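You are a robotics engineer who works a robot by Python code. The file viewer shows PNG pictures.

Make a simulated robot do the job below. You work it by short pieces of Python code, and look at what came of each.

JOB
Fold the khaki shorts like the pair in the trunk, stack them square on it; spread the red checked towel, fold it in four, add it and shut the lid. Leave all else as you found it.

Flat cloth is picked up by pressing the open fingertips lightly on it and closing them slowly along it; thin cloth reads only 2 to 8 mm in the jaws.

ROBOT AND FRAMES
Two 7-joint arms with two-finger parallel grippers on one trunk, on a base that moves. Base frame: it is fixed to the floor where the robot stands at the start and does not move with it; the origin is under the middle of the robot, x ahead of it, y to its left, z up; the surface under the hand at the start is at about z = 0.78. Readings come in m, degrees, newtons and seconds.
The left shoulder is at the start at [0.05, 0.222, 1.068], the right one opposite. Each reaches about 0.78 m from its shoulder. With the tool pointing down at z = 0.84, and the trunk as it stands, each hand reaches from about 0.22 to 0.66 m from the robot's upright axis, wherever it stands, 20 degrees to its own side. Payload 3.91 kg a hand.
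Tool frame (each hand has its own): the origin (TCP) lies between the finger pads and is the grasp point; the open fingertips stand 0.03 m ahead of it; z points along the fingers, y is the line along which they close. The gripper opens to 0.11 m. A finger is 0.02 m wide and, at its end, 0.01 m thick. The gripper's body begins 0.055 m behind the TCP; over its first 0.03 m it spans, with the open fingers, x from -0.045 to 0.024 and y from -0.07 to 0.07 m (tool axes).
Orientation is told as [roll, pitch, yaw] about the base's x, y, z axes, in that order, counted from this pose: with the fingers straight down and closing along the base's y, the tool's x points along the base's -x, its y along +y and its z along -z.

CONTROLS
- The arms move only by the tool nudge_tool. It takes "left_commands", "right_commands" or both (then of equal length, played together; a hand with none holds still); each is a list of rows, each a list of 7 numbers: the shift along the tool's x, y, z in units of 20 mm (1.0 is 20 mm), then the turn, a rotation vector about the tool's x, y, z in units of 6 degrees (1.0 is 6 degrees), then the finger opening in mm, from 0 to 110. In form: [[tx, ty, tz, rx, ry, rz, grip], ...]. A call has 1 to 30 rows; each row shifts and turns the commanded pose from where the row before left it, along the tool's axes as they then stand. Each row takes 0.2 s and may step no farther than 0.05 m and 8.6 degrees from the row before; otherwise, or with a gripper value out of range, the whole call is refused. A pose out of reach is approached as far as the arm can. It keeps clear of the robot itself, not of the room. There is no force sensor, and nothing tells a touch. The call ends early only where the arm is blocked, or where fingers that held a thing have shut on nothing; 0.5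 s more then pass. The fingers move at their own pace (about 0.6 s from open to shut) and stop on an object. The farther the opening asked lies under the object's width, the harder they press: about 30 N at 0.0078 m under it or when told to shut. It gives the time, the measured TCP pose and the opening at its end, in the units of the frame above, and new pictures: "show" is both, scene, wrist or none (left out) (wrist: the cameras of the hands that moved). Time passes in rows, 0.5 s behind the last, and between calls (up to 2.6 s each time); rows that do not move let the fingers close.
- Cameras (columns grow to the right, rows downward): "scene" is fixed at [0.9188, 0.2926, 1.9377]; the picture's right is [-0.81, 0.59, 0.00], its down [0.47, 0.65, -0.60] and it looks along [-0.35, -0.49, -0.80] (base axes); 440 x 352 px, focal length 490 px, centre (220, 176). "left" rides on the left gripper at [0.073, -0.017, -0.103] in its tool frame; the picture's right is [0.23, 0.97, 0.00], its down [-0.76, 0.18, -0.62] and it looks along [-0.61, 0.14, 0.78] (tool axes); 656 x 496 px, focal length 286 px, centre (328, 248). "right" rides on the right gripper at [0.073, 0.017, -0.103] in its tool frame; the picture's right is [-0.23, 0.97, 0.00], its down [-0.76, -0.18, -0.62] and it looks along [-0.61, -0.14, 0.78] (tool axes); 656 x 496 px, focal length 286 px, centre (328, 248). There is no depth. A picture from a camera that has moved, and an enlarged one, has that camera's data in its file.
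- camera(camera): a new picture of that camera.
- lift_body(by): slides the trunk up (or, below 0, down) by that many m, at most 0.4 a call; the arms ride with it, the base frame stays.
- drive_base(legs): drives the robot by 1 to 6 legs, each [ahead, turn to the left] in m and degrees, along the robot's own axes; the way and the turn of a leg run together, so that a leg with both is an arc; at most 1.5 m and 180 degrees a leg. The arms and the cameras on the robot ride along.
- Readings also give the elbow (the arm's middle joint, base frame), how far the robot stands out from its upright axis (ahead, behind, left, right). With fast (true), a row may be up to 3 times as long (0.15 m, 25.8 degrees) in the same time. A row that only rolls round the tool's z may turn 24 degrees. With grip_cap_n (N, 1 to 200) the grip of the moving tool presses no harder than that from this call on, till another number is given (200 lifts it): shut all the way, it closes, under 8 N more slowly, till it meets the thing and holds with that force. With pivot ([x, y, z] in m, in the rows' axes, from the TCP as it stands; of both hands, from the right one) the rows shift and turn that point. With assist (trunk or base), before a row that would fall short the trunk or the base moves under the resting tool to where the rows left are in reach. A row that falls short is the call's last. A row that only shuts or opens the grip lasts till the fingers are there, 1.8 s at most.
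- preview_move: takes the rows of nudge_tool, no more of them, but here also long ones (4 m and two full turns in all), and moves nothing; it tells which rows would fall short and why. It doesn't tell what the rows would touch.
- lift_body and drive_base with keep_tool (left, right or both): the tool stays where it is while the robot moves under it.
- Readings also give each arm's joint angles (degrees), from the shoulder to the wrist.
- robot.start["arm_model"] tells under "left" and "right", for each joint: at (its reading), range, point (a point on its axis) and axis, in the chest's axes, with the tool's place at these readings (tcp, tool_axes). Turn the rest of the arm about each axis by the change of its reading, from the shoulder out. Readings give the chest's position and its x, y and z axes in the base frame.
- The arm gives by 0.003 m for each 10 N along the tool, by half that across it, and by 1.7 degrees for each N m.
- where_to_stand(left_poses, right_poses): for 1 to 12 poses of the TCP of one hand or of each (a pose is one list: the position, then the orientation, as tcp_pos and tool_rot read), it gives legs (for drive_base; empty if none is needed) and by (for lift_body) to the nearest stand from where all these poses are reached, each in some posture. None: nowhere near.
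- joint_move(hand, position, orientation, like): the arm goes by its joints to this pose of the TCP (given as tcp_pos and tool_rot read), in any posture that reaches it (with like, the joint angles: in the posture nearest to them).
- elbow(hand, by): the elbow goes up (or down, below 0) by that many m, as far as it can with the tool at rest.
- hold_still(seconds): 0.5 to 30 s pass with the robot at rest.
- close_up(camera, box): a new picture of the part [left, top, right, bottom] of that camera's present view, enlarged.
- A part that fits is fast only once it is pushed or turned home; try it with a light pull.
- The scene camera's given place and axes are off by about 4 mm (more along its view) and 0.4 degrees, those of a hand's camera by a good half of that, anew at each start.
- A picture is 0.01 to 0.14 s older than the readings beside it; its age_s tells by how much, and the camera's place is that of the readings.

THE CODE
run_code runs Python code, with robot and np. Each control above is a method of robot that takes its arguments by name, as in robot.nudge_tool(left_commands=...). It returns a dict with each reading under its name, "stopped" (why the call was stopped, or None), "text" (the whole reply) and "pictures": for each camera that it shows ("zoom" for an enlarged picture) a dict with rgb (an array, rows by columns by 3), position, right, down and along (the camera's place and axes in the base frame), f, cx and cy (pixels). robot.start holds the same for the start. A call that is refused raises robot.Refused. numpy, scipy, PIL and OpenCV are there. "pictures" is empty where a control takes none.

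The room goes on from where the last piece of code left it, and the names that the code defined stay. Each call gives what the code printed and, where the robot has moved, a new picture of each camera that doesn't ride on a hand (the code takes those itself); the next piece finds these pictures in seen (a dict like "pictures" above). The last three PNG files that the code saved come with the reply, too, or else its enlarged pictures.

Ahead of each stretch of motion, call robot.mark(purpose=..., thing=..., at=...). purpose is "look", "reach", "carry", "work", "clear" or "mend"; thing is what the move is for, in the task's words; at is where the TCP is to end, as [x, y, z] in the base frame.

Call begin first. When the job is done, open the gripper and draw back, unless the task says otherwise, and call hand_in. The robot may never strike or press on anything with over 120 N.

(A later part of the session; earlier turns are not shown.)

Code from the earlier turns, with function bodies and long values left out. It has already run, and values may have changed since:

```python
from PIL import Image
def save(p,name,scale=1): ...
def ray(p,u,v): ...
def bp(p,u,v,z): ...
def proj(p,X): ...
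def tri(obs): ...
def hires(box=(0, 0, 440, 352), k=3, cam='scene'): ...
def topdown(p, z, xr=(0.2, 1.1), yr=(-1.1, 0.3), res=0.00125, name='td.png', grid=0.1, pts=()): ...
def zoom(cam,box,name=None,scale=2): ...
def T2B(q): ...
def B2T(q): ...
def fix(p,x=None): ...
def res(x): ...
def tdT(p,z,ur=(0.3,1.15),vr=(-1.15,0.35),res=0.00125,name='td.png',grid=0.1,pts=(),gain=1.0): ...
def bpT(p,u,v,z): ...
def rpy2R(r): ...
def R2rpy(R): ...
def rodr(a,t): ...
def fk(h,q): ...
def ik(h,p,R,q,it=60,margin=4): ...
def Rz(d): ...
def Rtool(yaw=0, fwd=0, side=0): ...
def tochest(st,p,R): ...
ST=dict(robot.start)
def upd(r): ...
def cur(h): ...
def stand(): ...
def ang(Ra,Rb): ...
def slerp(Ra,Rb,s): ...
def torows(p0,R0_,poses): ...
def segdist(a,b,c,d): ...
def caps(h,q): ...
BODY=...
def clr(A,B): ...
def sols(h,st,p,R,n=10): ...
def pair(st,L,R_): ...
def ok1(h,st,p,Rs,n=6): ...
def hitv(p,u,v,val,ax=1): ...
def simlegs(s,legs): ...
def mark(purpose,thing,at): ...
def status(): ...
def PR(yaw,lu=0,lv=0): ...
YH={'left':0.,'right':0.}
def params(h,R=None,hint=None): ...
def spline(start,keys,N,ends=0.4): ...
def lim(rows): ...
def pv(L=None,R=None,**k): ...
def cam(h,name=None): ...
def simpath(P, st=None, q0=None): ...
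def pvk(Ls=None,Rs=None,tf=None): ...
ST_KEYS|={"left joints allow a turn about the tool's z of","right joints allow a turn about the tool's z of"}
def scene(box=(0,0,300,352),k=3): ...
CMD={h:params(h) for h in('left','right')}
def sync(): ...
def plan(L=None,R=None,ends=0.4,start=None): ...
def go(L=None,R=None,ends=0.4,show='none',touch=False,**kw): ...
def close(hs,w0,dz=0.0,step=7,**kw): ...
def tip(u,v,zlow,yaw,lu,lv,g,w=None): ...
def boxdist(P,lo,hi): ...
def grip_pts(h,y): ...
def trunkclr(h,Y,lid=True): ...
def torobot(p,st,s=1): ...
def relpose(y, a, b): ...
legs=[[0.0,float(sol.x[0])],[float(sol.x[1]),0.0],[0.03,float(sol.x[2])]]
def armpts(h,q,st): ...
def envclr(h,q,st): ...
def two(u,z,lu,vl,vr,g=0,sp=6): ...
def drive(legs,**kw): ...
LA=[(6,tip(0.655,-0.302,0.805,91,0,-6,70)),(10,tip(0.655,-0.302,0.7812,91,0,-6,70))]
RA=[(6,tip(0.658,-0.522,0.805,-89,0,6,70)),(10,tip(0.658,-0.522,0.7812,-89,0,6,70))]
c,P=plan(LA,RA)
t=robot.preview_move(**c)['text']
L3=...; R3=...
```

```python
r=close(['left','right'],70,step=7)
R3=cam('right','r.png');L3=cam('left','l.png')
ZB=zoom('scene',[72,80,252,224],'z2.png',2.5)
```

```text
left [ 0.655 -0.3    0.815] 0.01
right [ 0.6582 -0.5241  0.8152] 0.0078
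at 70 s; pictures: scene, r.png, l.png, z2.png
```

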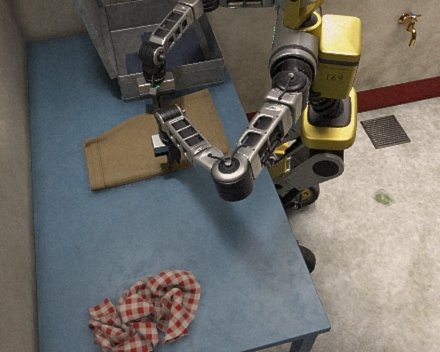

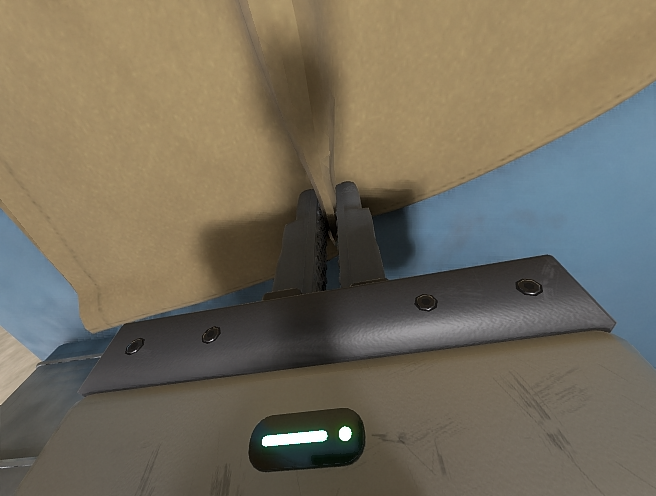

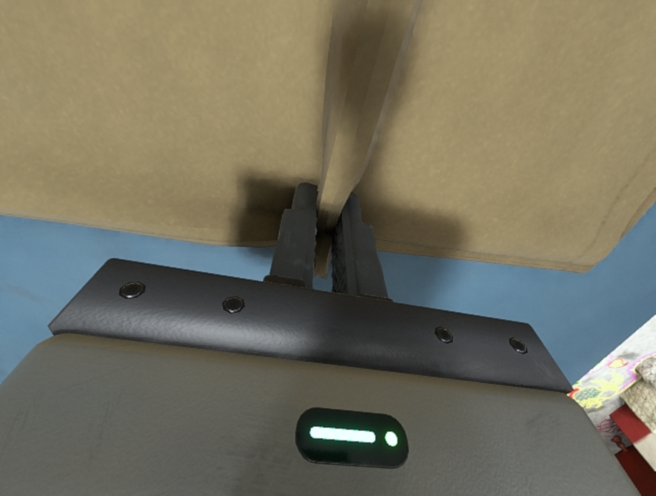

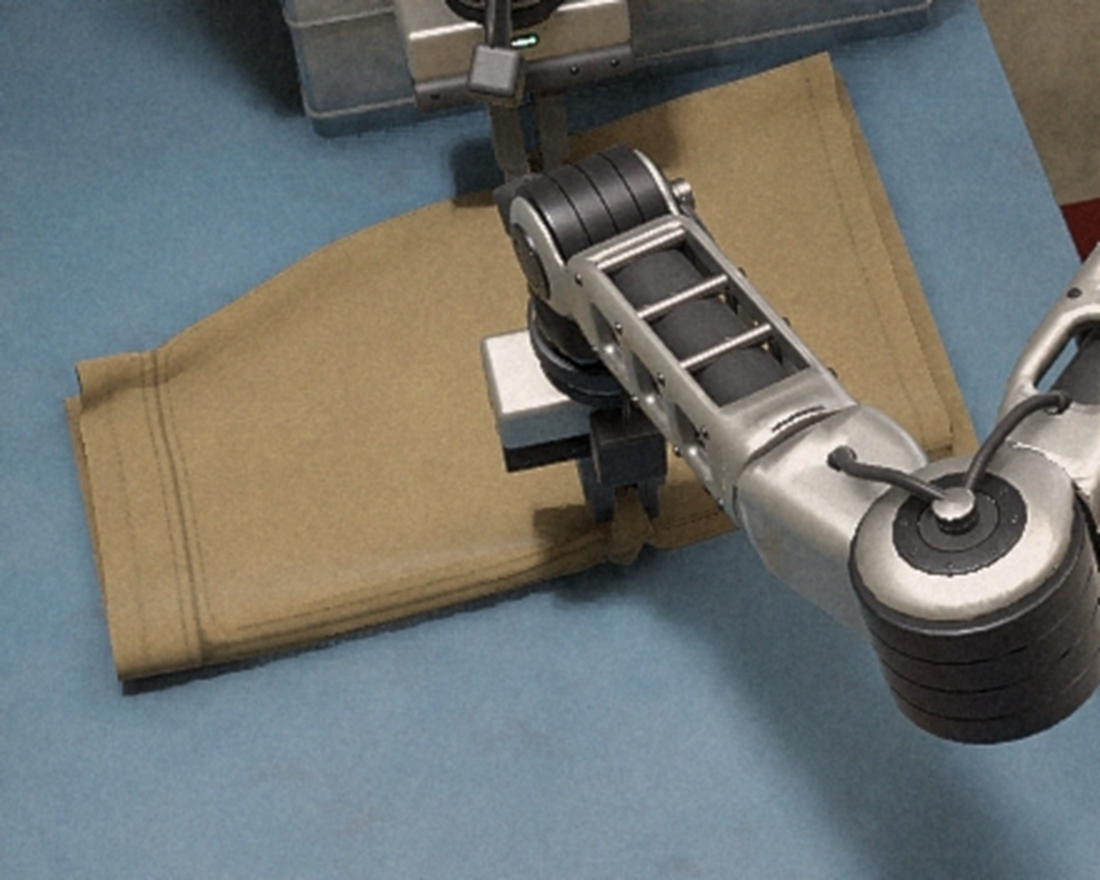

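```python
mark('work','khaki shorts',[0.66,-0.30,1.15])
LA=[(6,tip(0.655,-0.301,0.875,91,6,-6,0))]
RA=[(6,tip(0.658,-0.523,0.875,-89,6,6,0))]
r=go(LA,RA)
R3=cam('right','r.png');L3=cam('left','l.png')
ZB=zoom('scene',[72,60,252,204],'z2.png',2.5)
```

```text
left err mm [-0.1 -0.4 -0.3] deg 0.2 w 0.0096 q [94.8, 76.1, -89.6, 129.4, -90.3, 86.2, -11.6]
right err mm [0.1 0.8 0.4] deg 0.4 w 0.0076 q [93.2, 4.9, -89.2, 80.2, -87.8, 83.5, -39.7]
at 71 s; pictures: scene, r.png, l.png, z2.png
```

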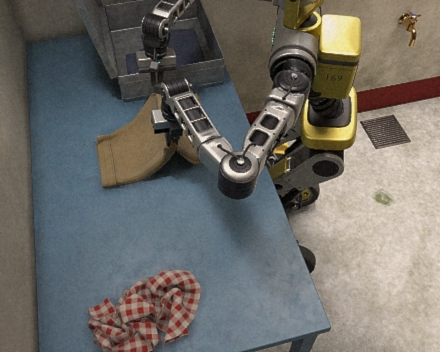

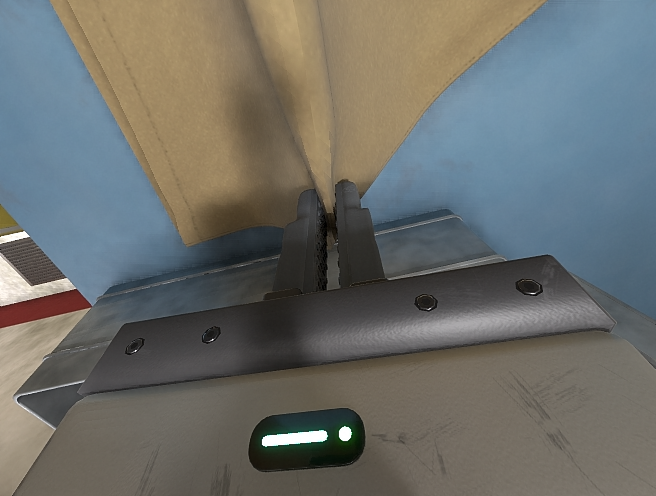

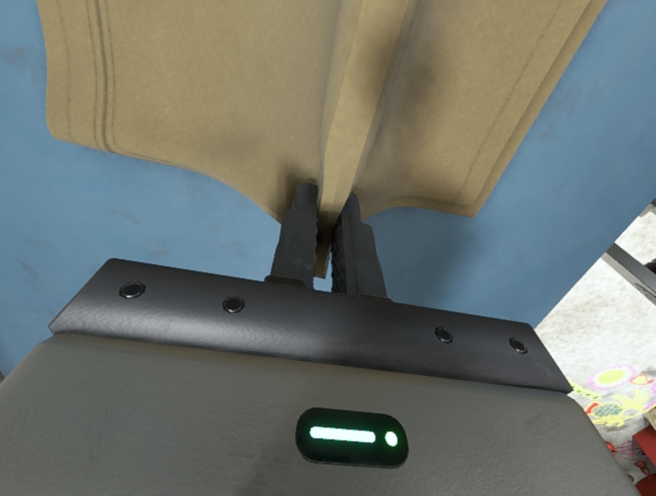

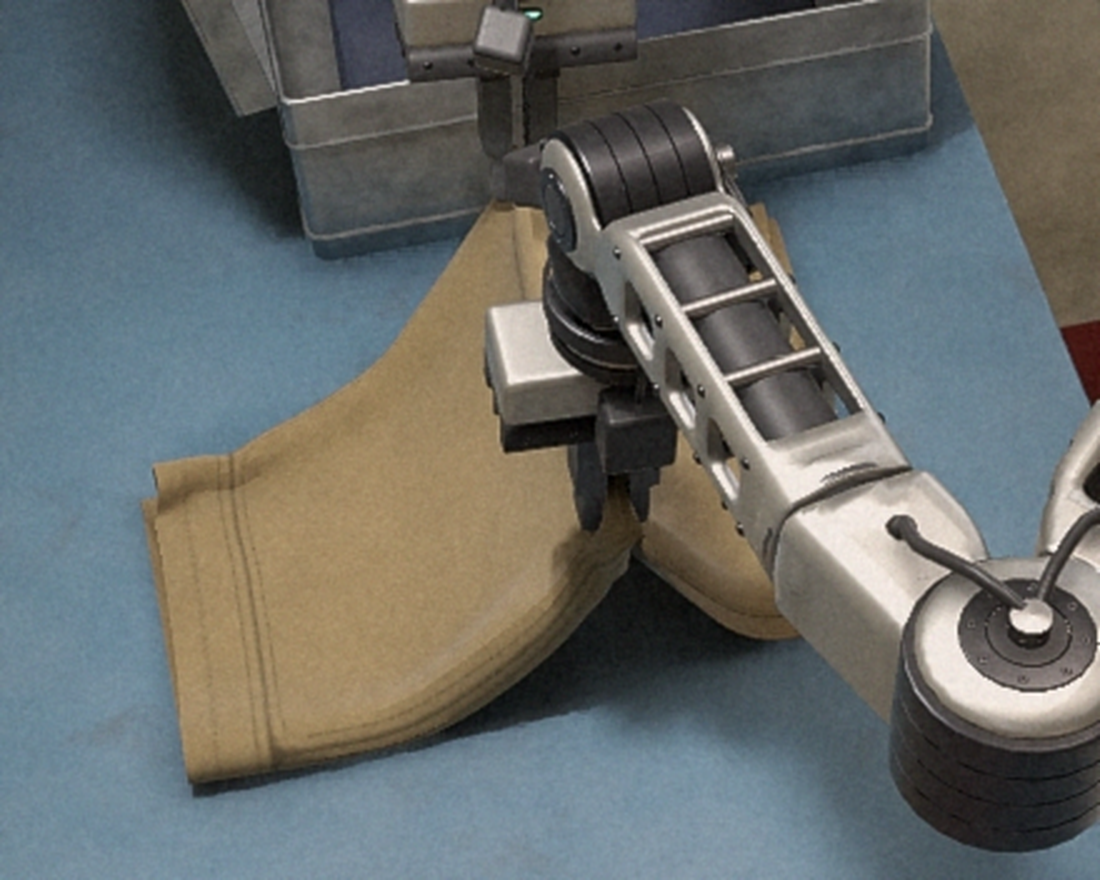

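```python
LA=[(9,tip(0.66,-0.301,1.045,91,22,-6,0)),(16,tip(0.675,-0.345,1.16,90,34,-6,0))]
RA=[(9,tip(0.662,-0.523,1.045,-89,22,6,0)),(16,tip(0.675,-0.567,1.16,-90,34,6,0))]
c,P=plan(LA,RA);t=robot.preview_move(**c)['text'];print(t)
if t.startswith('every'):
    r=go(LA,RA)
    R3=cam('right','r.png');L3=cam('left','l.png')
    ZB=zoom('scene',[72,0,292,176],'z2.png',2.5)
```

```text
every row is in reach
left err mm [-0.4  0.3  0.6] deg 0.5 w 0.0068 q [141.3, 54.2, -89.9, 113.3, -78.8, 105.6, -8.5]
right err mm [-1.4 -1.9  0.2] deg 0.5 w 0.0072 q [117.6, 14.1, -72.2, 80.9, -87.1, 89.4, -42.0]
at 76 s; pictures: scene, r.png, l.png, z2.png
```

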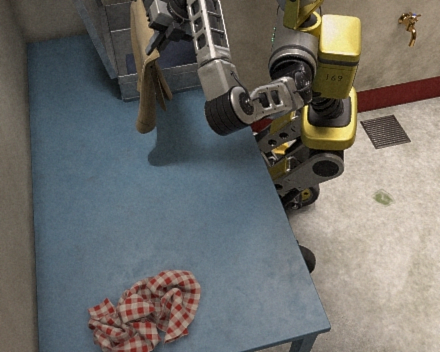

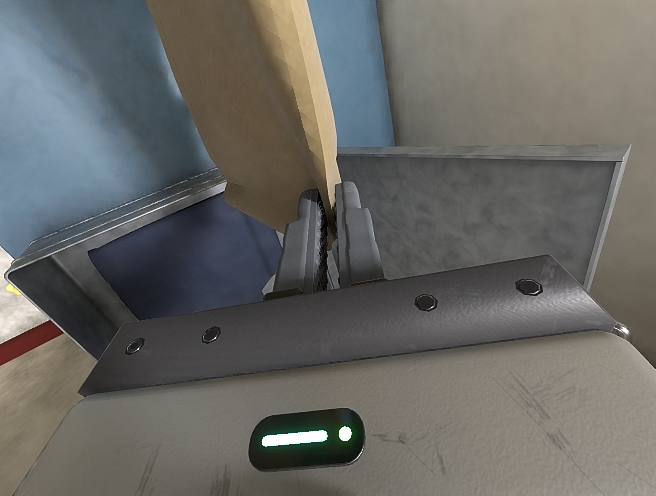

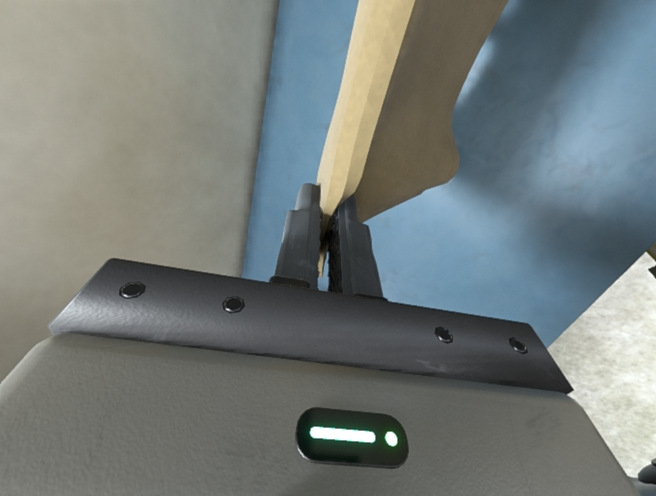

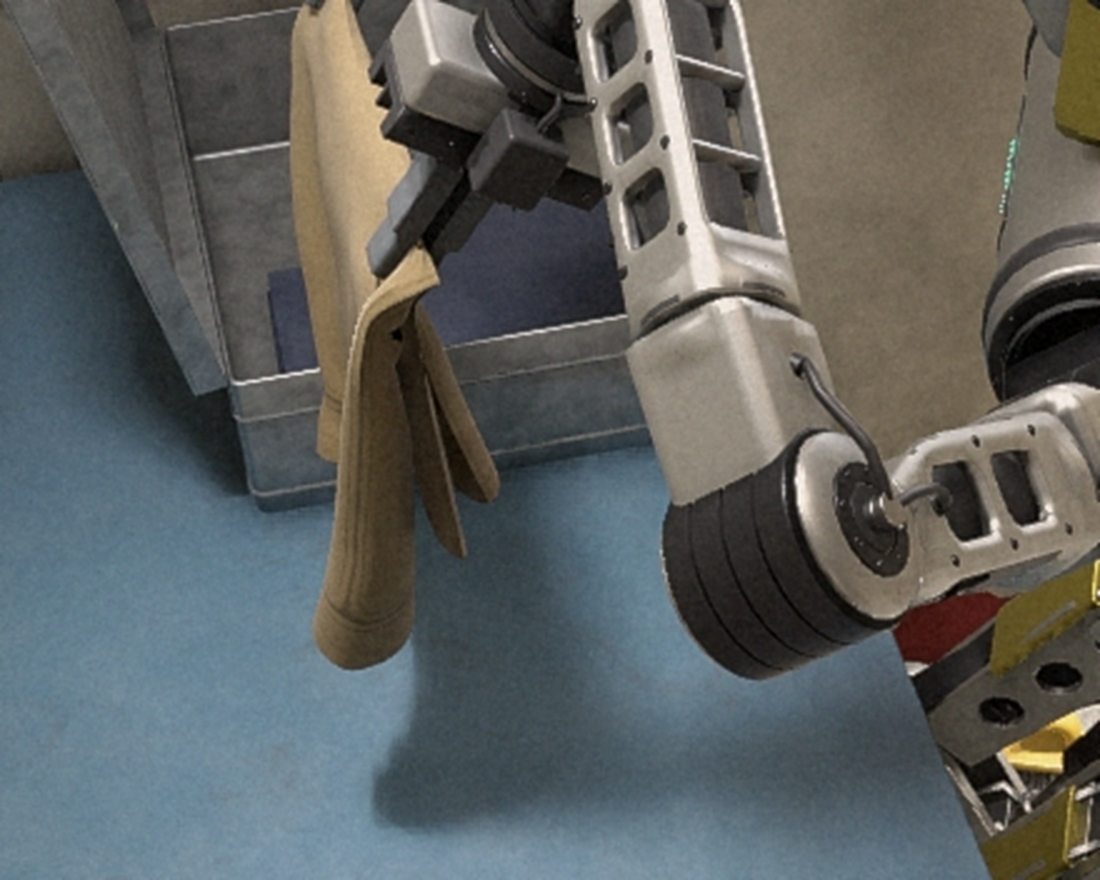

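```python
ZBf=fix(ZB)
for nm,q,v in[('waist',(360,668),-0.315),('waistback',(317,640),-0.335),('waistfront',(412,625),-0.335),('hem1',(462,555),-0.338),('hem2',(495,495),-0.345),('top',(425,270),-0.312),('waist outer',(330,460),-0.505)]:
    print(nm,hitv(ZBf,q[0]/2.5,q[1]/2.5,v).round(3))
print('lid top corner',hitv(R3,631,144,-0.598),hitv(R3,624,160,-0.598))
print(hitv(R3,225,195,-0.62))
```

```text
waist [ 0.724 -0.315  0.926]
waistback [ 0.743 -0.335  0.933]
waistfront [ 0.691 -0.335  0.931]
hem1 [ 0.658 -0.338  0.974]
hem2 [ 0.636 -0.345  1.007]
top [ 0.661 -0.312  1.188]
waist outer [ 0.713 -0.505  0.904]
lid top corner [ 0.85794963 -0.598       1.22739601] [ 0.83187315 -0.598       1.23317981]
[ 0.66476451 -0.62        0.87128339]
at 76 s; pictures: none, as the robot has not moved
```

```python
VL,VR=-0.668,-0.890
def both(t,u,z,lu,dv=0,g=0): return (t,tip(u+0.002,VL+dv,z,90,lu,-6,g)),(t,tip(u-0.002,VR+dv,z,-90,lu,6,g))
def keys(*ks):
    a=[both(*k) for k in ks];return [x[0] for x in a],[x[1] for x in a]
LA,RA=keys((4,0.672,1.177,34,0.26),(16,0.668,1.177,34,0.01),(20,0.672,1.13,34),(26,0.718,1.05,34))
c,P=plan(LA,RA);t=robot.preview_move(**c)['text'];print(t,lim(c['left_commands']),trunkclr('right',P['right']).min(),trunkclr('left',P['left']).min())
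o,q=simpath(P);print(envclr('left',q['left'],stand()),envclr('right',q['right'],stand()))
if t.startswith('every'):
    mark('carry','khaki shorts',[0.485,VL,0.868])
    r=go(LA,RA)
    R3=cam('right','r.png');L3=cam('left','l.png')
    ZB=zoom('scene',[90,0,240,120],'z2.png',2.5)
```

```text
every row is in reach (np.float64(0.0266), np.float64(0.17)) 0.035 0.063
{'lid': np.float64(0.058), 'box': np.float64(0.154), 'wall': np.float64(0.234)} {'lid': np.float64(0.062), 'box': np.float64(0.155), 'wall': np.float64(0.038)}
left err mm [-1.   1.2 -2.2] deg 0.3 w 0.0068 q [119.6, -1.7, -100.6, 66.1, -92.3, 85.9, -0.1]
right err mm [-0.9  0.1 -0.2] deg 0.5 w 0.0072 q [99.7, 36.5, -71.5, 58.3, -89.7, 80.5, -91.2]
at 85 s; pictures: scene, r.png, l.png, z2.png
```

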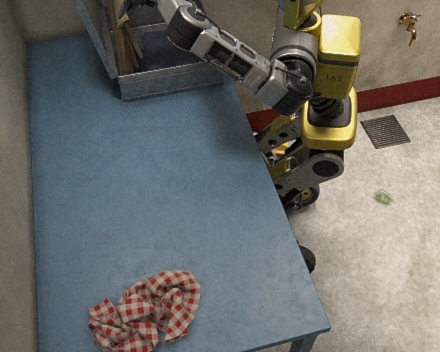

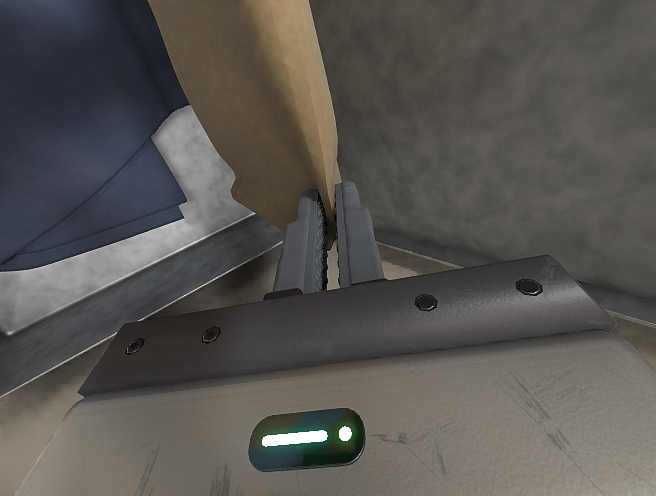

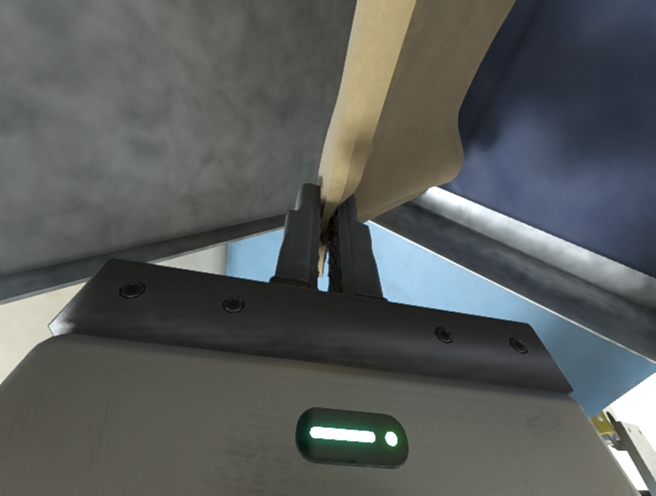

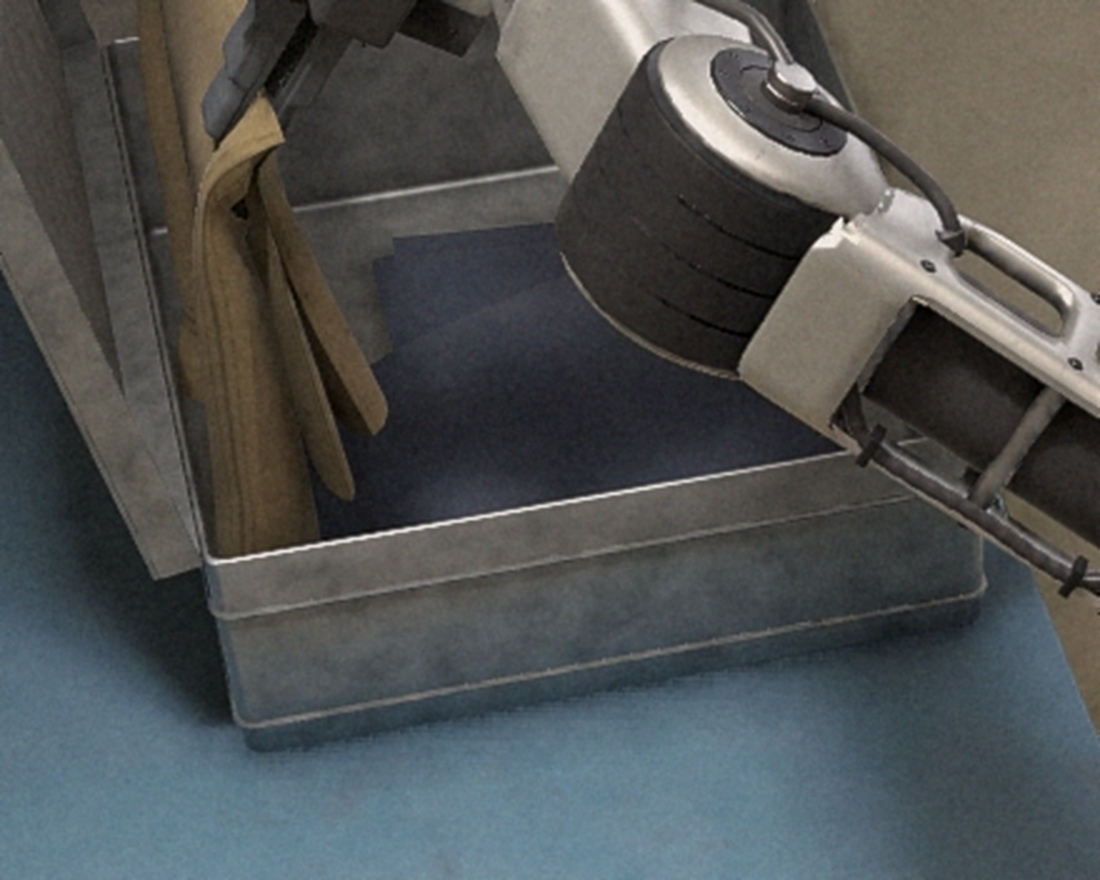

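```python
LA,RA=keys((3,0.700,1.025,36),(7,0.688,0.99,38))
r=go(LA,RA)
R3=cam('right','r.png');L3=cam('left','l.png')
ZB=zoom('scene',[90,0,240,120],None)
def bright(p,name,g=1.7,s=2.5):
    a=np.clip(np.asarray(p['rgb']).astype(float)*g,0,255).astype(np.uint8);Image.fromarray(a).resize((int(a.shape[1]*s),int(a.shape[0]*s)),Image.LANCZOS).save(name)
bright(ZB,'z2.png')
```

```text
left err mm [-0.1 -0.4  0.2] deg 0.4 w 0.0066 q [118.4, -2.7, -106.2, 78.3, -96.9, 82.4, 14.0]
right err mm [-0.2 -0.2  0.2] deg 0.2 w 0.007 q [91.4, 49.1, -72.9, 77.4, -89.8, 69.7, -86.3]
at 88 s; pictures: scene, r.png, l.png, z2.png
```

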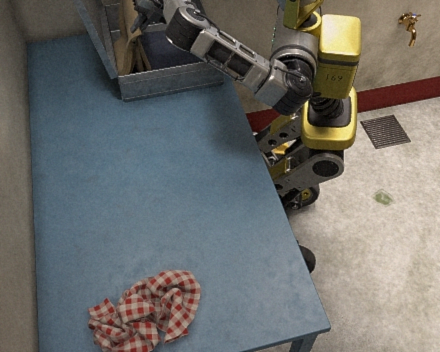

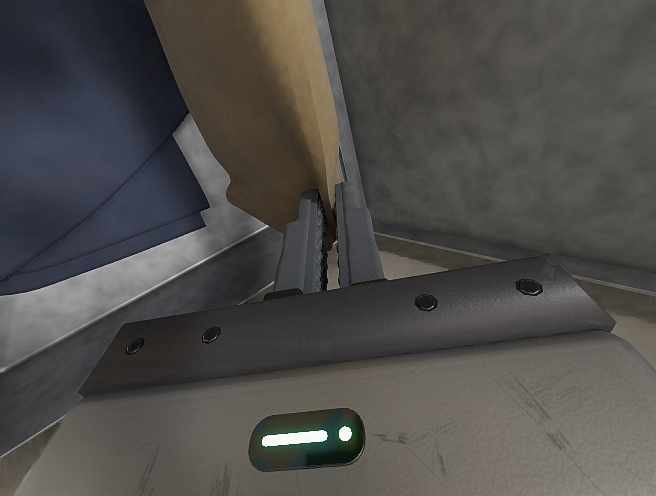

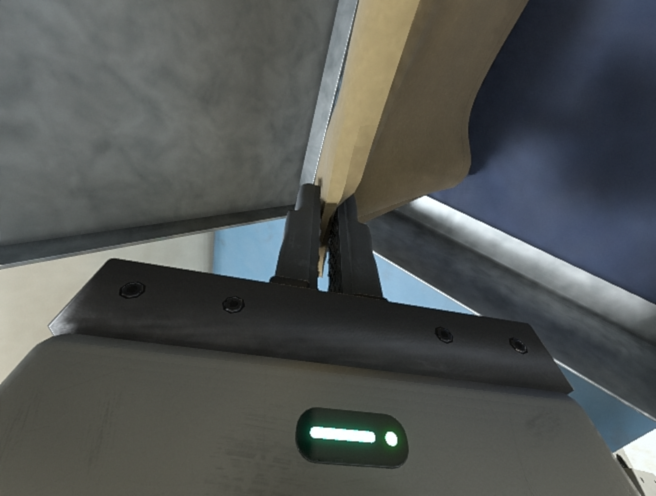

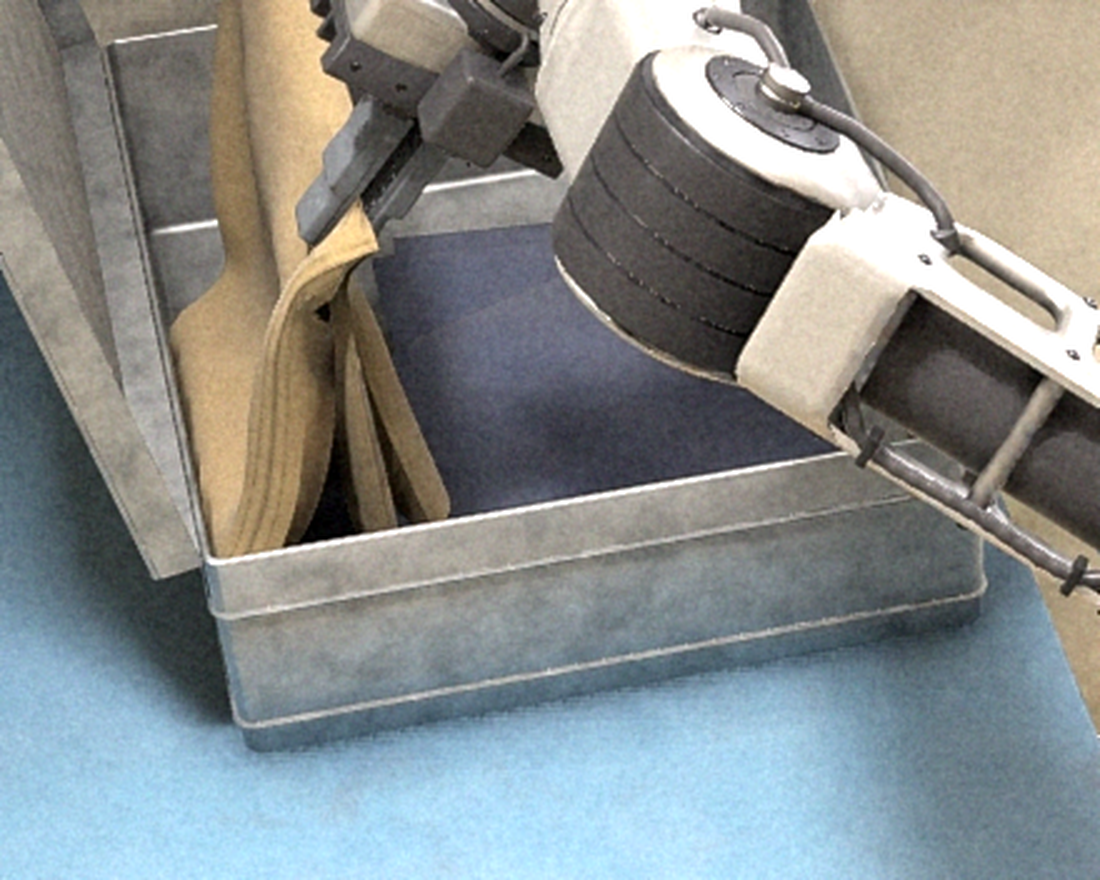

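```python
LA,RA=keys((3,0.670,0.965,38),(6,0.63,0.951,37),(10,0.58,0.928,32))
r=go(LA,RA)
R3=cam('right','r.png');L3=cam('left','l.png')
ZB=zoom('scene',[90,0,240,120],None);bright(ZB,'z2.png')
```

```text
left err mm [63.2  2.4 27.8] deg 5.5 w 0.0066 q [117.1, -4.6, -106.6, 85.8, -98.6, 82.8, 24.0]
right err mm [64.1  5.6 29.1] deg 5.8 w 0.007 q [86.5, 58.2, -72.8, 89.7, -90.3, 65.9, -83.7]
STOPPED stopped in row 7 (right hand): the arm was blocked; the commanded pose is now the measured one
['stopped in row 7 (right hand): the arm was blocked; the commanded pose is now the measured one']
at 90 s; pictures: scene, r.png, l.png, z2.png
```

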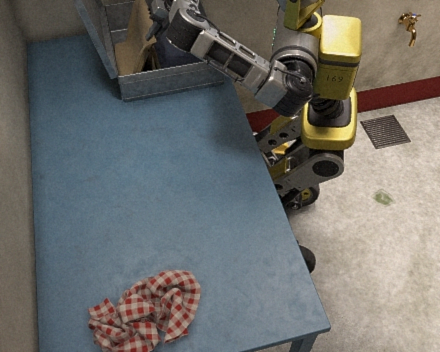

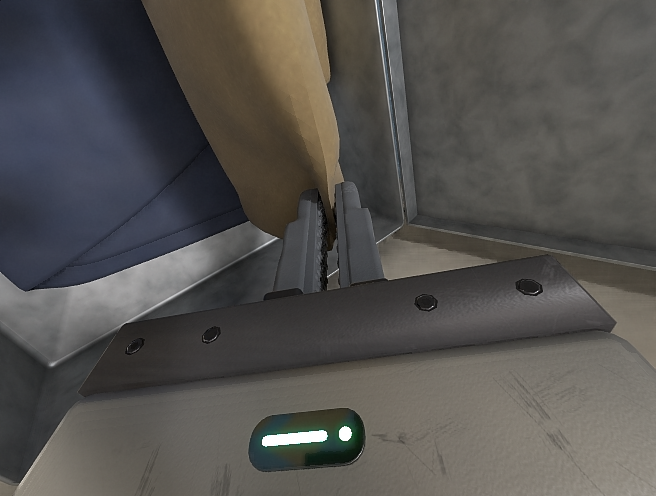

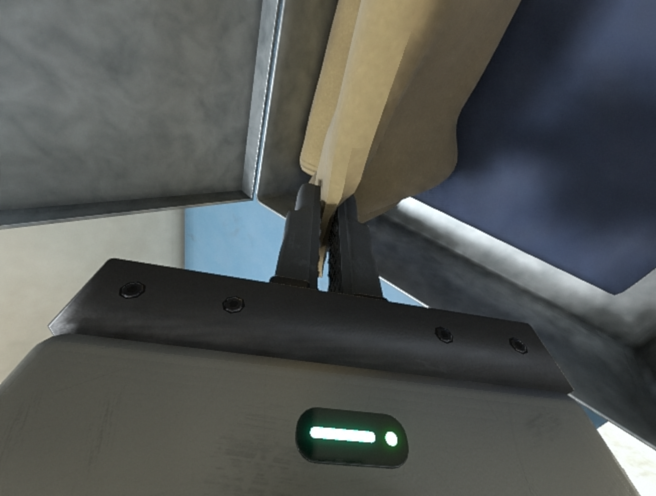

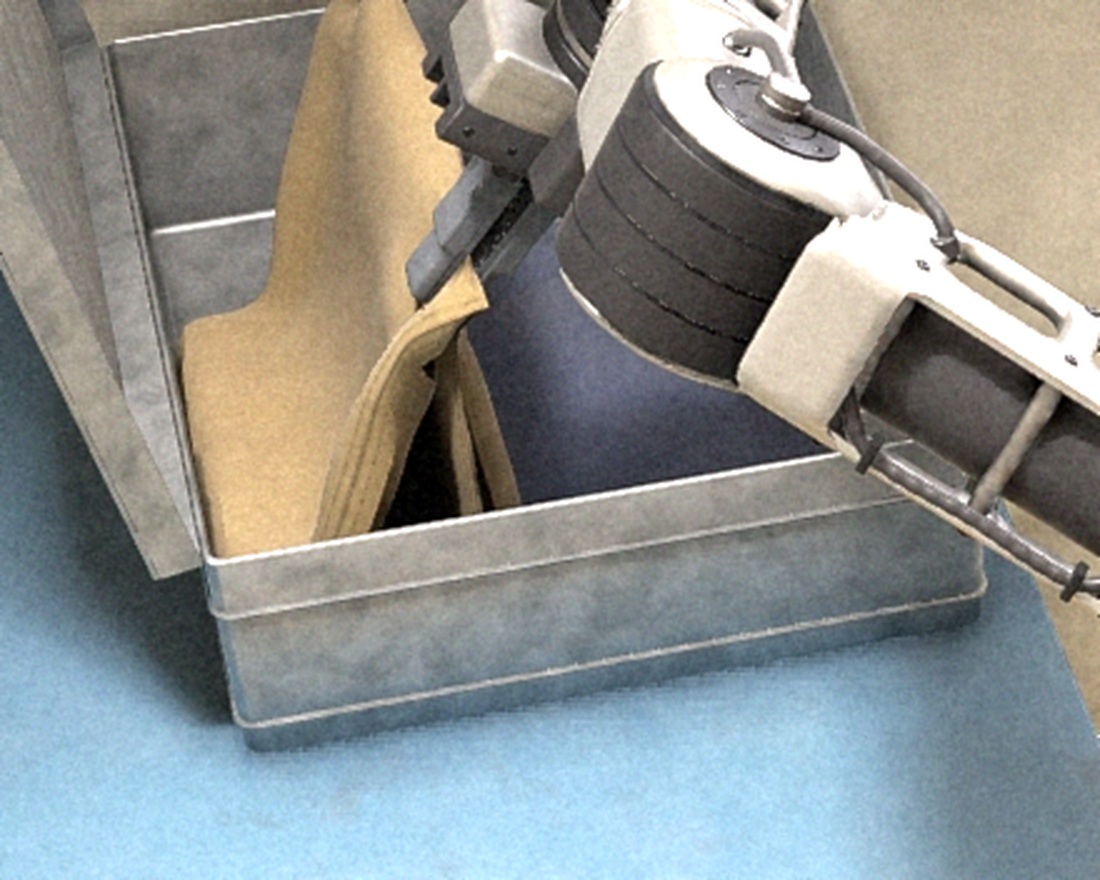

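```python
status();print('elbows',B2T(ST['right_elbow']),B2T(ST['left_elbow']))
q={h:np.array(ST[h+'_joint angles']) for h in('left','right')};s=stand()
print(envclr('right',q['right'],s),envclr('left',q['left'],s))
print(armpts('right',q['right'],s)[:18].round(3))
def swivel(h,q,st,dz,p=None,R=None):
    # move in the null space until the elbow has risen by dz
    q=np.array(q,float);x0,R0_,P,A=fk(h,q);z0=P[3][2]
    for k in range(200):
        x,Rx,P,A=fk(h,q)
        if (P[3][2]-z0-dz)*np.sign(dz)>=0:break
        J=np.concatenate([np.cross(A,x-P).T,A.T]);n=np.linalg.svd(J)[2][-1]
        sgn=np.sign(fk(h,q+n*0.5)[2][3][2]-P[3][2])*np.sign(dz)
        q,_=ik(h,x0,R0_,q+sgn*n*2,margin=1)
    return q
for dz in(0.05,0.1,0.14,0.17):
    qq=swivel('right',q['right'],s,dz);print(dz,qq.round(),envclr('right',qq,s),armpts('right',qq,s)[5].round(3))
```

```text
left T [ 0.6294 -0.6626  0.9858] z-axis [ 0.61 -0.1  -0.79] y-axis [-0.79 -0.04 -0.61] w 0.0066 q [117.1, -4.6, -106.6, 85.8, -98.6, 82.8, 24.0]
right T [ 0.6263 -0.8874  0.9871] z-axis [ 0.61  0.1  -0.79] y-axis [ 0.79 -0.02  0.61] w 0.007 q [86.5, 58.2, -72.8, 89.7, -90.3, 65.9, -83.7]
stand [  0.216  -0.405 -24.      1.069] clock 89.5 trunk [-0.311, 0.171]
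elbows [ 0.22992382 -0.92379653  1.065     ] [ 0.57658975 -0.3722825   1.199     ]
{'lid': np.float64(0.117), 'box': np.float64(0.101), 'wall': np.float64(0.02)} {'lid': np.float64(0.114), 'box': np.float64(0.076), 'wall': np.float64(0.236)}
[[ 0.171 -0.628  1.069  0.055]
 [ 0.183 -0.686  1.068  0.055]
 [ 0.195 -0.745  1.067  0.055]
 [ 0.207 -0.803  1.066  0.055]
 [ 0.219 -0.862  1.066  0.055]
 [ 0.23  -0.92   1.065  0.055]
 [ 0.23  -0.92   1.065  0.045]
 [ 0.286 -0.917  1.079  0.045]
 [ 0.342 -0.915  1.093  0.045]
 [ 0.398 -0.912  1.107  0.045]
 [ 0.454 -0.909  1.121  0.045]
 [ 0.51  -0.906  1.135  0.045]
 [ 0.51  -0.906  1.135  0.045]
 [ 0.521 -0.904  1.12   0.045]
 [ 0.532 -0.903  1.106  0.045]
 [ 0.543 -0.901  1.092  0.045]
 [ 0.554 -0.899  1.078  0.045]
 [ 0.565 -0.897  1.064  0.045]]
0.05 [ 108.   59. -102.   90.  -79.   55.  -85.] {'lid': np.float64(0.117), 'box': np.float64(0.101), 'wall': np.float64(0.022)} [ 0.222 -0.918  1.117  0.055]
0.1 [ 125.   54. -128.   90.  -65.   44.  -89.] {'lid': np.float64(0.117), 'box': np.float64(0.101), 'wall': np.float64(0.035)} [ 0.223 -0.905  1.167  0.055]
0.14 [ 135.   48. -145.   90.  -50.   36.  -97.] {'lid': np.float64(0.117), 'box': np.float64(0.101), 'wall': np.float64(0.044)} [ 0.231 -0.887  1.205  0.055]
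0.17 [ 136.   47. -147.   90.  -48.   35.  -99.] {'lid': np.float64(0.117), 'box': np.float64(0.101), 'wall': np.float64(0.044)} [ 0.232 -0.884  1.21   0.055]
at 90 s; pictures: none, as the robot has not moved
```

```python
def caps(h,q):
    x,R,P,A=fk(h,q);sg=-1 if h=='left' else 1
    cam=x+R@np.array([0.078,0.017*sg,-0.108]);b=x-R[:,2]*0.085-R[:,0]*0.01
    return [(P[1],P[3],0.06),(P[3],P[5],0.05),(P[5],x-R[:,2]*0.1,0.048),(b-R[:,1]*0.04,b+R[:,1]*0.04,0.04),(cam,cam,0.03),(x-R[:,2]*0.05,x+R[:,2]*0.02,0.02),(P[3],P[3],0.075)]
def simenv(P,st=None,q0=None,every=3):
    st=stand() if st is None else st
    q={h:np.array(ST[h+'_joint angles']) if q0 is None else np.array(q0[h],float) for h in('left','right')};N=len(next(iter(P.values())))
    for i in range(N):
        E=0
        for h in P:
            y=P[h][i];q[h],e=ik(h,*tochest(st,y[:3],PR(*y[3:6])),q[h],margin=1);E=max(E,e)
        if i%every==every-1 or i==N-1:
            cl,cr=caps('left',q['left']),caps('right',q['right'])
            print(i+1,'e%.3f aa%.3f body %.3f %.3f'%(E,clr(cl,cr),clr(cl[1:],BODY),clr(cr[1:],BODY)),'L',[float(v) for v in envclr('left',q['left'],st).values()],'R',[float(v) for v in envclr('right',q['right'],st).values()],q['left'].round().astype(int).tolist(),q['right'].round().astype(int).tolist())
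    return q
LA,RA=keys((4,0.585,0.930,32),(8,0.525,0.89,20),(13,0.485,0.842,8))
c,P=plan(LA,RA)
for leg in([-0.06,-15],[-0.08,-15]):
    q={h:np.array(ST[h+'_joint angles']) for h in('left','right')}
    for f in(0.33,0.66,1):
        st=np.array([*simlegs(s,[[leg[0]*f,leg[1]*f]]),s[3]]);q=simenv({h:CMD[h][None] for h in CMD},st,q)
    print(st);simenv(P,st,q)
print(trunkclr('left',P['left']),trunkclr('right',P['right']))
```

```text
1 e0.000 aa0.032 body 0.159 0.235 L [0.114, 0.077, 0.236] R [0.117, 0.101, 0.023] [117, 1, -109, 87, -99, 83, 24] [88, 46, -73, 78, -90, 66, -89]
1 e0.000 aa0.032 body 0.170 0.219 L [0.114, 0.077, 0.236] R [0.117, 0.101, 0.039] [117, 6, -111, 87, -99, 83, 24] [89, 33, -74, 64, -89, 67, -96]
1 e0.000 aa0.032 body 0.181 0.195 L [0.114, 0.077, 0.236] R [0.117, 0.101, 0.039] [117, 11, -113, 88, -100, 83, 24] [91, 18, -73, 44, -87, 67, -106]
[  0.16481421  -0.37338753 -39.           1.0693    ]
3 e0.000 aa0.035 body 0.177 0.210 L [0.153, 0.065, 0.234] R [0.157, 0.086, 0.034] [116, 9, -111, 91, -97, 84, 29] [89, 27, -74, 57, -87, 70, -101]
6 e0.000 aa0.036 body 0.174 0.219 L [0.196, 0.05, 0.234] R [0.2, 0.072, 0.033] [113, 8, -108, 93, -94, 83, 33] [88, 33, -77, 65, -87, 75, -98]
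9 e0.000 aa0.036 body 0.175 0.221 L [0.218, 0.042, 0.234] R [0.222, 0.046, 0.032] [108, 8, -107, 94, -90, 80, 35] [87, 35, -80, 67, -88, 81, -97]
12 e0.000 aa0.036 body 0.177 0.220 L [0.22, 0.022, 0.234] R [0.225, 0.022, 0.032] [104, 8, -106, 94, -89, 76, 34] [86, 34, -83, 66, -88, 84, -98]
13 e0.000 aa0.036 body 0.177 0.220 L [0.219, 0.017, 0.234] R [0.225, 0.017, 0.032] [103, 9, -106, 94, -89, 75, 34] [85, 34, -83, 66, -88, 85, -98]
1 e0.000 aa0.032 body 0.159 0.233 L [0.114, 0.077, 0.236] R [0.117, 0.101, 0.028] [117, 1, -109, 85, -99, 82, 23] [88, 45, -73, 76, -90, 66, -90]
1 e0.000 aa0.032 body 0.169 0.215 L [0.114, 0.077, 0.236] R [0.117, 0.101, 0.039] [116, 5, -111, 84, -100, 82, 22] [89, 30, -73, 58, -88, 67, -99]
1 e0.000 aa0.032 body 0.180 0.181 L [0.114, 0.077, 0.236] R [0.117, 0.102, 0.039] [116, 10, -113, 83, -100, 82, 20] [92, 10, -72, 28, -85, 68, -115]
[  0.14781007  -0.36296738 -39.           1.0693    ]
3 e0.000 aa0.035 body 0.176 0.201 L [0.153, 0.065, 0.234] R [0.157, 0.086, 0.034] [115, 9, -111, 86, -98, 83, 25] [90, 22, -74, 46, -87, 70, -107]
6 e0.000 aa0.036 body 0.174 0.212 L [0.196, 0.05, 0.234] R [0.2, 0.072, 0.033] [112, 7, -109, 89, -94, 82, 29] [88, 28, -76, 57, -87, 75, -102]
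9 e0.000 aa0.036 body 0.175 0.215 L [0.218, 0.042, 0.234] R [0.222, 0.046, 0.032] [108, 8, -107, 90, -90, 79, 31] [87, 30, -79, 59, -88, 81, -101]
12 e0.000 aa0.036 body 0.176 0.214 L [0.221, 0.022, 0.234] R [0.225, 0.022, 0.032] [103, 8, -106, 90, -88, 76, 30] [86, 30, -82, 58, -88, 85, -101]
13 e0.000 aa0.036 body 0.177 0.214 L [0.221, 0.017, 0.234] R [0.225, 0.017, 0.032] [102, 8, -106, 90, -88, 75, 30] [86, 29, -83, 57, -88, 86, -102]
[0.077 0.073 0.069 0.064 0.06  0.056 0.054 0.051 0.044 0.037 0.03  0.024
 0.022] [0.039 0.037 0.035 0.034 0.034 0.034 0.034 0.034 0.033 0.033 0.03  0.026
 0.022]
at 90 s; pictures: none, as the robot has not moved
```

```python
mark('mend','khaki shorts',CMD['left'][:3])
r=drive([[-0.06,-15]],keep_tool='both');print('elbow',B2T(ST['right_elbow']))
LA,RA=keys((3,0.605,0.940,35),(6,0.565,0.920,29))
c,P=plan(LA,RA);t=robot.preview_move(**c)['text'];print(t);simenv(P)
if t.startswith('every') and not r['stopped']:
    mark('carry','khaki shorts',[0.485,VL,0.868])
    r=go(LA,RA);print('elbow',B2T(ST['right_elbow']))
    R3=cam('right','r.png');L3=cam('left','l.png')
    ZB=zoom('scene',[90,0,240,120],None);bright(ZB,'z2.png')
```

```text
None []
left T [ 0.6311 -0.6636  0.9849] z-axis [ 0.61 -0.1  -0.78] y-axis [-0.79 -0.04 -0.61] w 0.0066 q [116.7, 11.9, -112.5, 88.2, -100.8, 83.5, 24.0]
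right T [ 0.6276 -0.8899  0.9847] z-axis [ 0.61  0.1  -0.78] y-axis [ 0.79 -0.03  0.61] w 0.007 q [90.2, 18.0, -72.2, 43.8, -87.0, 67.3, -106.5]
stand [  0.165  -0.377 -38.9     1.069] clock 93.6 trunk [-0.311, 0.171]
elbow [ 0.24290795 -0.81989556  1.076     ]
every row is in reach
3 e0.000 aa0.035 body 0.177 0.211 L [0.151, 0.066, 0.234] R [0.155, 0.086, 0.033] [116, 9, -111, 92, -99, 85, 29] [88, 27, -74, 58, -88, 69, -100]
6 e0.000 aa0.035 body 0.175 0.218 L [0.186, 0.054, 0.234] R [0.19, 0.076, 0.033] [114, 8, -109, 94, -95, 84, 33] [87, 32, -75, 65, -88, 73, -98]
left err mm [ 0.1 -0.6  0. ] deg 0.4 w 0.0066 q [113.6, 8.2, -108.4, 93.6, -95.6, 84.7, 32.8]
right err mm [-0.2  0.1 -0.5] deg 0.2 w 0.007 q [87.3, 32.5, -75.2, 65.3, -88.2, 72.9, -97.6]
elbow [ 0.1770924  -0.85750293  1.062     ]
at 96 s; pictures: scene, r.png, l.png, z2.png
```

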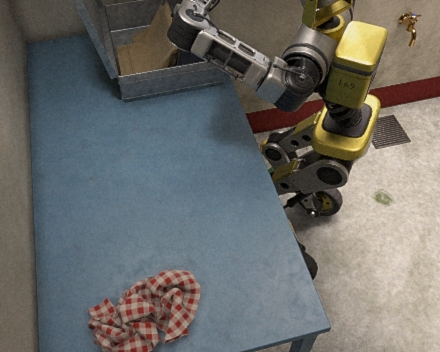

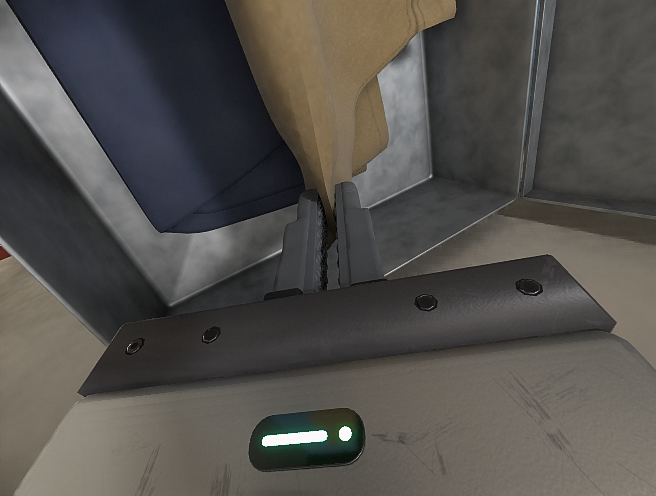

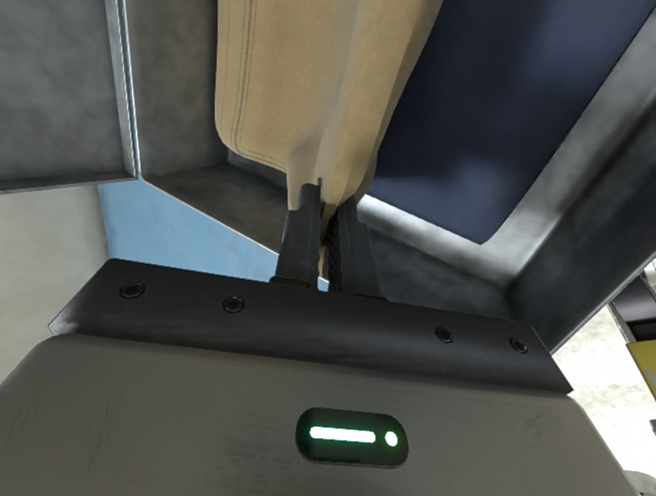

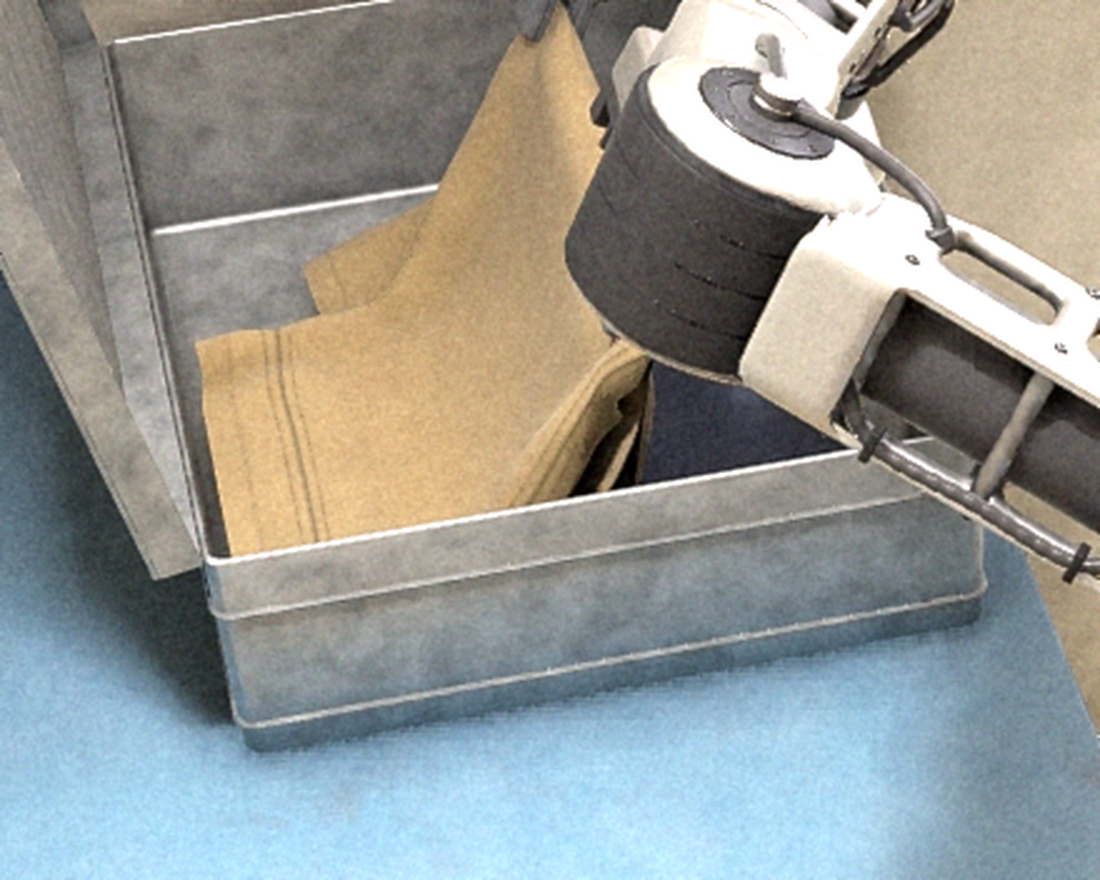

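```python
LA,RA=keys((4,0.52,0.885,19),(9,0.487,0.840,8))
c,P=plan(LA,RA);t=robot.preview_move(**c)['text'];print(t);simenv(P)
if t.startswith('every'):
    r=go(LA,RA);print('elbow',B2T(ST['right_elbow']))
    R3=cam('right','r.png');L3=cam('left','l.png')
    ZB=zoom('scene',[90,0,240,120],None);bright(ZB,'z2.png')
```

```text
every row is in reach
3 e0.000 aa0.036 body 0.175 0.221 L [0.214, 0.044, 0.234] R [0.218, 0.058, 0.033] [110, 8, -106, 95, -93, 82, 35] [87, 35, -78, 68, -88, 78, -97]
6 e0.000 aa0.036 body 0.177 0.221 L [0.219, 0.035, 0.234] R [0.223, 0.035, 0.032] [106, 9, -105, 95, -91, 79, 35] [86, 35, -80, 68, -88, 82, -96]
9 e0.000 aa0.036 body 0.179 0.220 L [0.216, 0.015, 0.234] R [0.223, 0.015, 0.032] [102, 9, -105, 95, -90, 75, 34] [85, 34, -83, 66, -89, 85, -97]
left err mm [-0.6  0.6 -0.2] deg 0.3 w 0.0066 q [101.4, 9.4, -104.8, 94.9, -89.6, 75.8, 33.9]
right err mm [-0.1  0.3  0.4] deg 0.3 w 0.0068 q [84.8, 33.6, -82.3, 66.1, -89.0, 85.7, -97.0]
elbow [ 0.17207225 -0.85839626  1.048     ]
at 99 s; pictures: scene, r.png, l.png, z2.png
```

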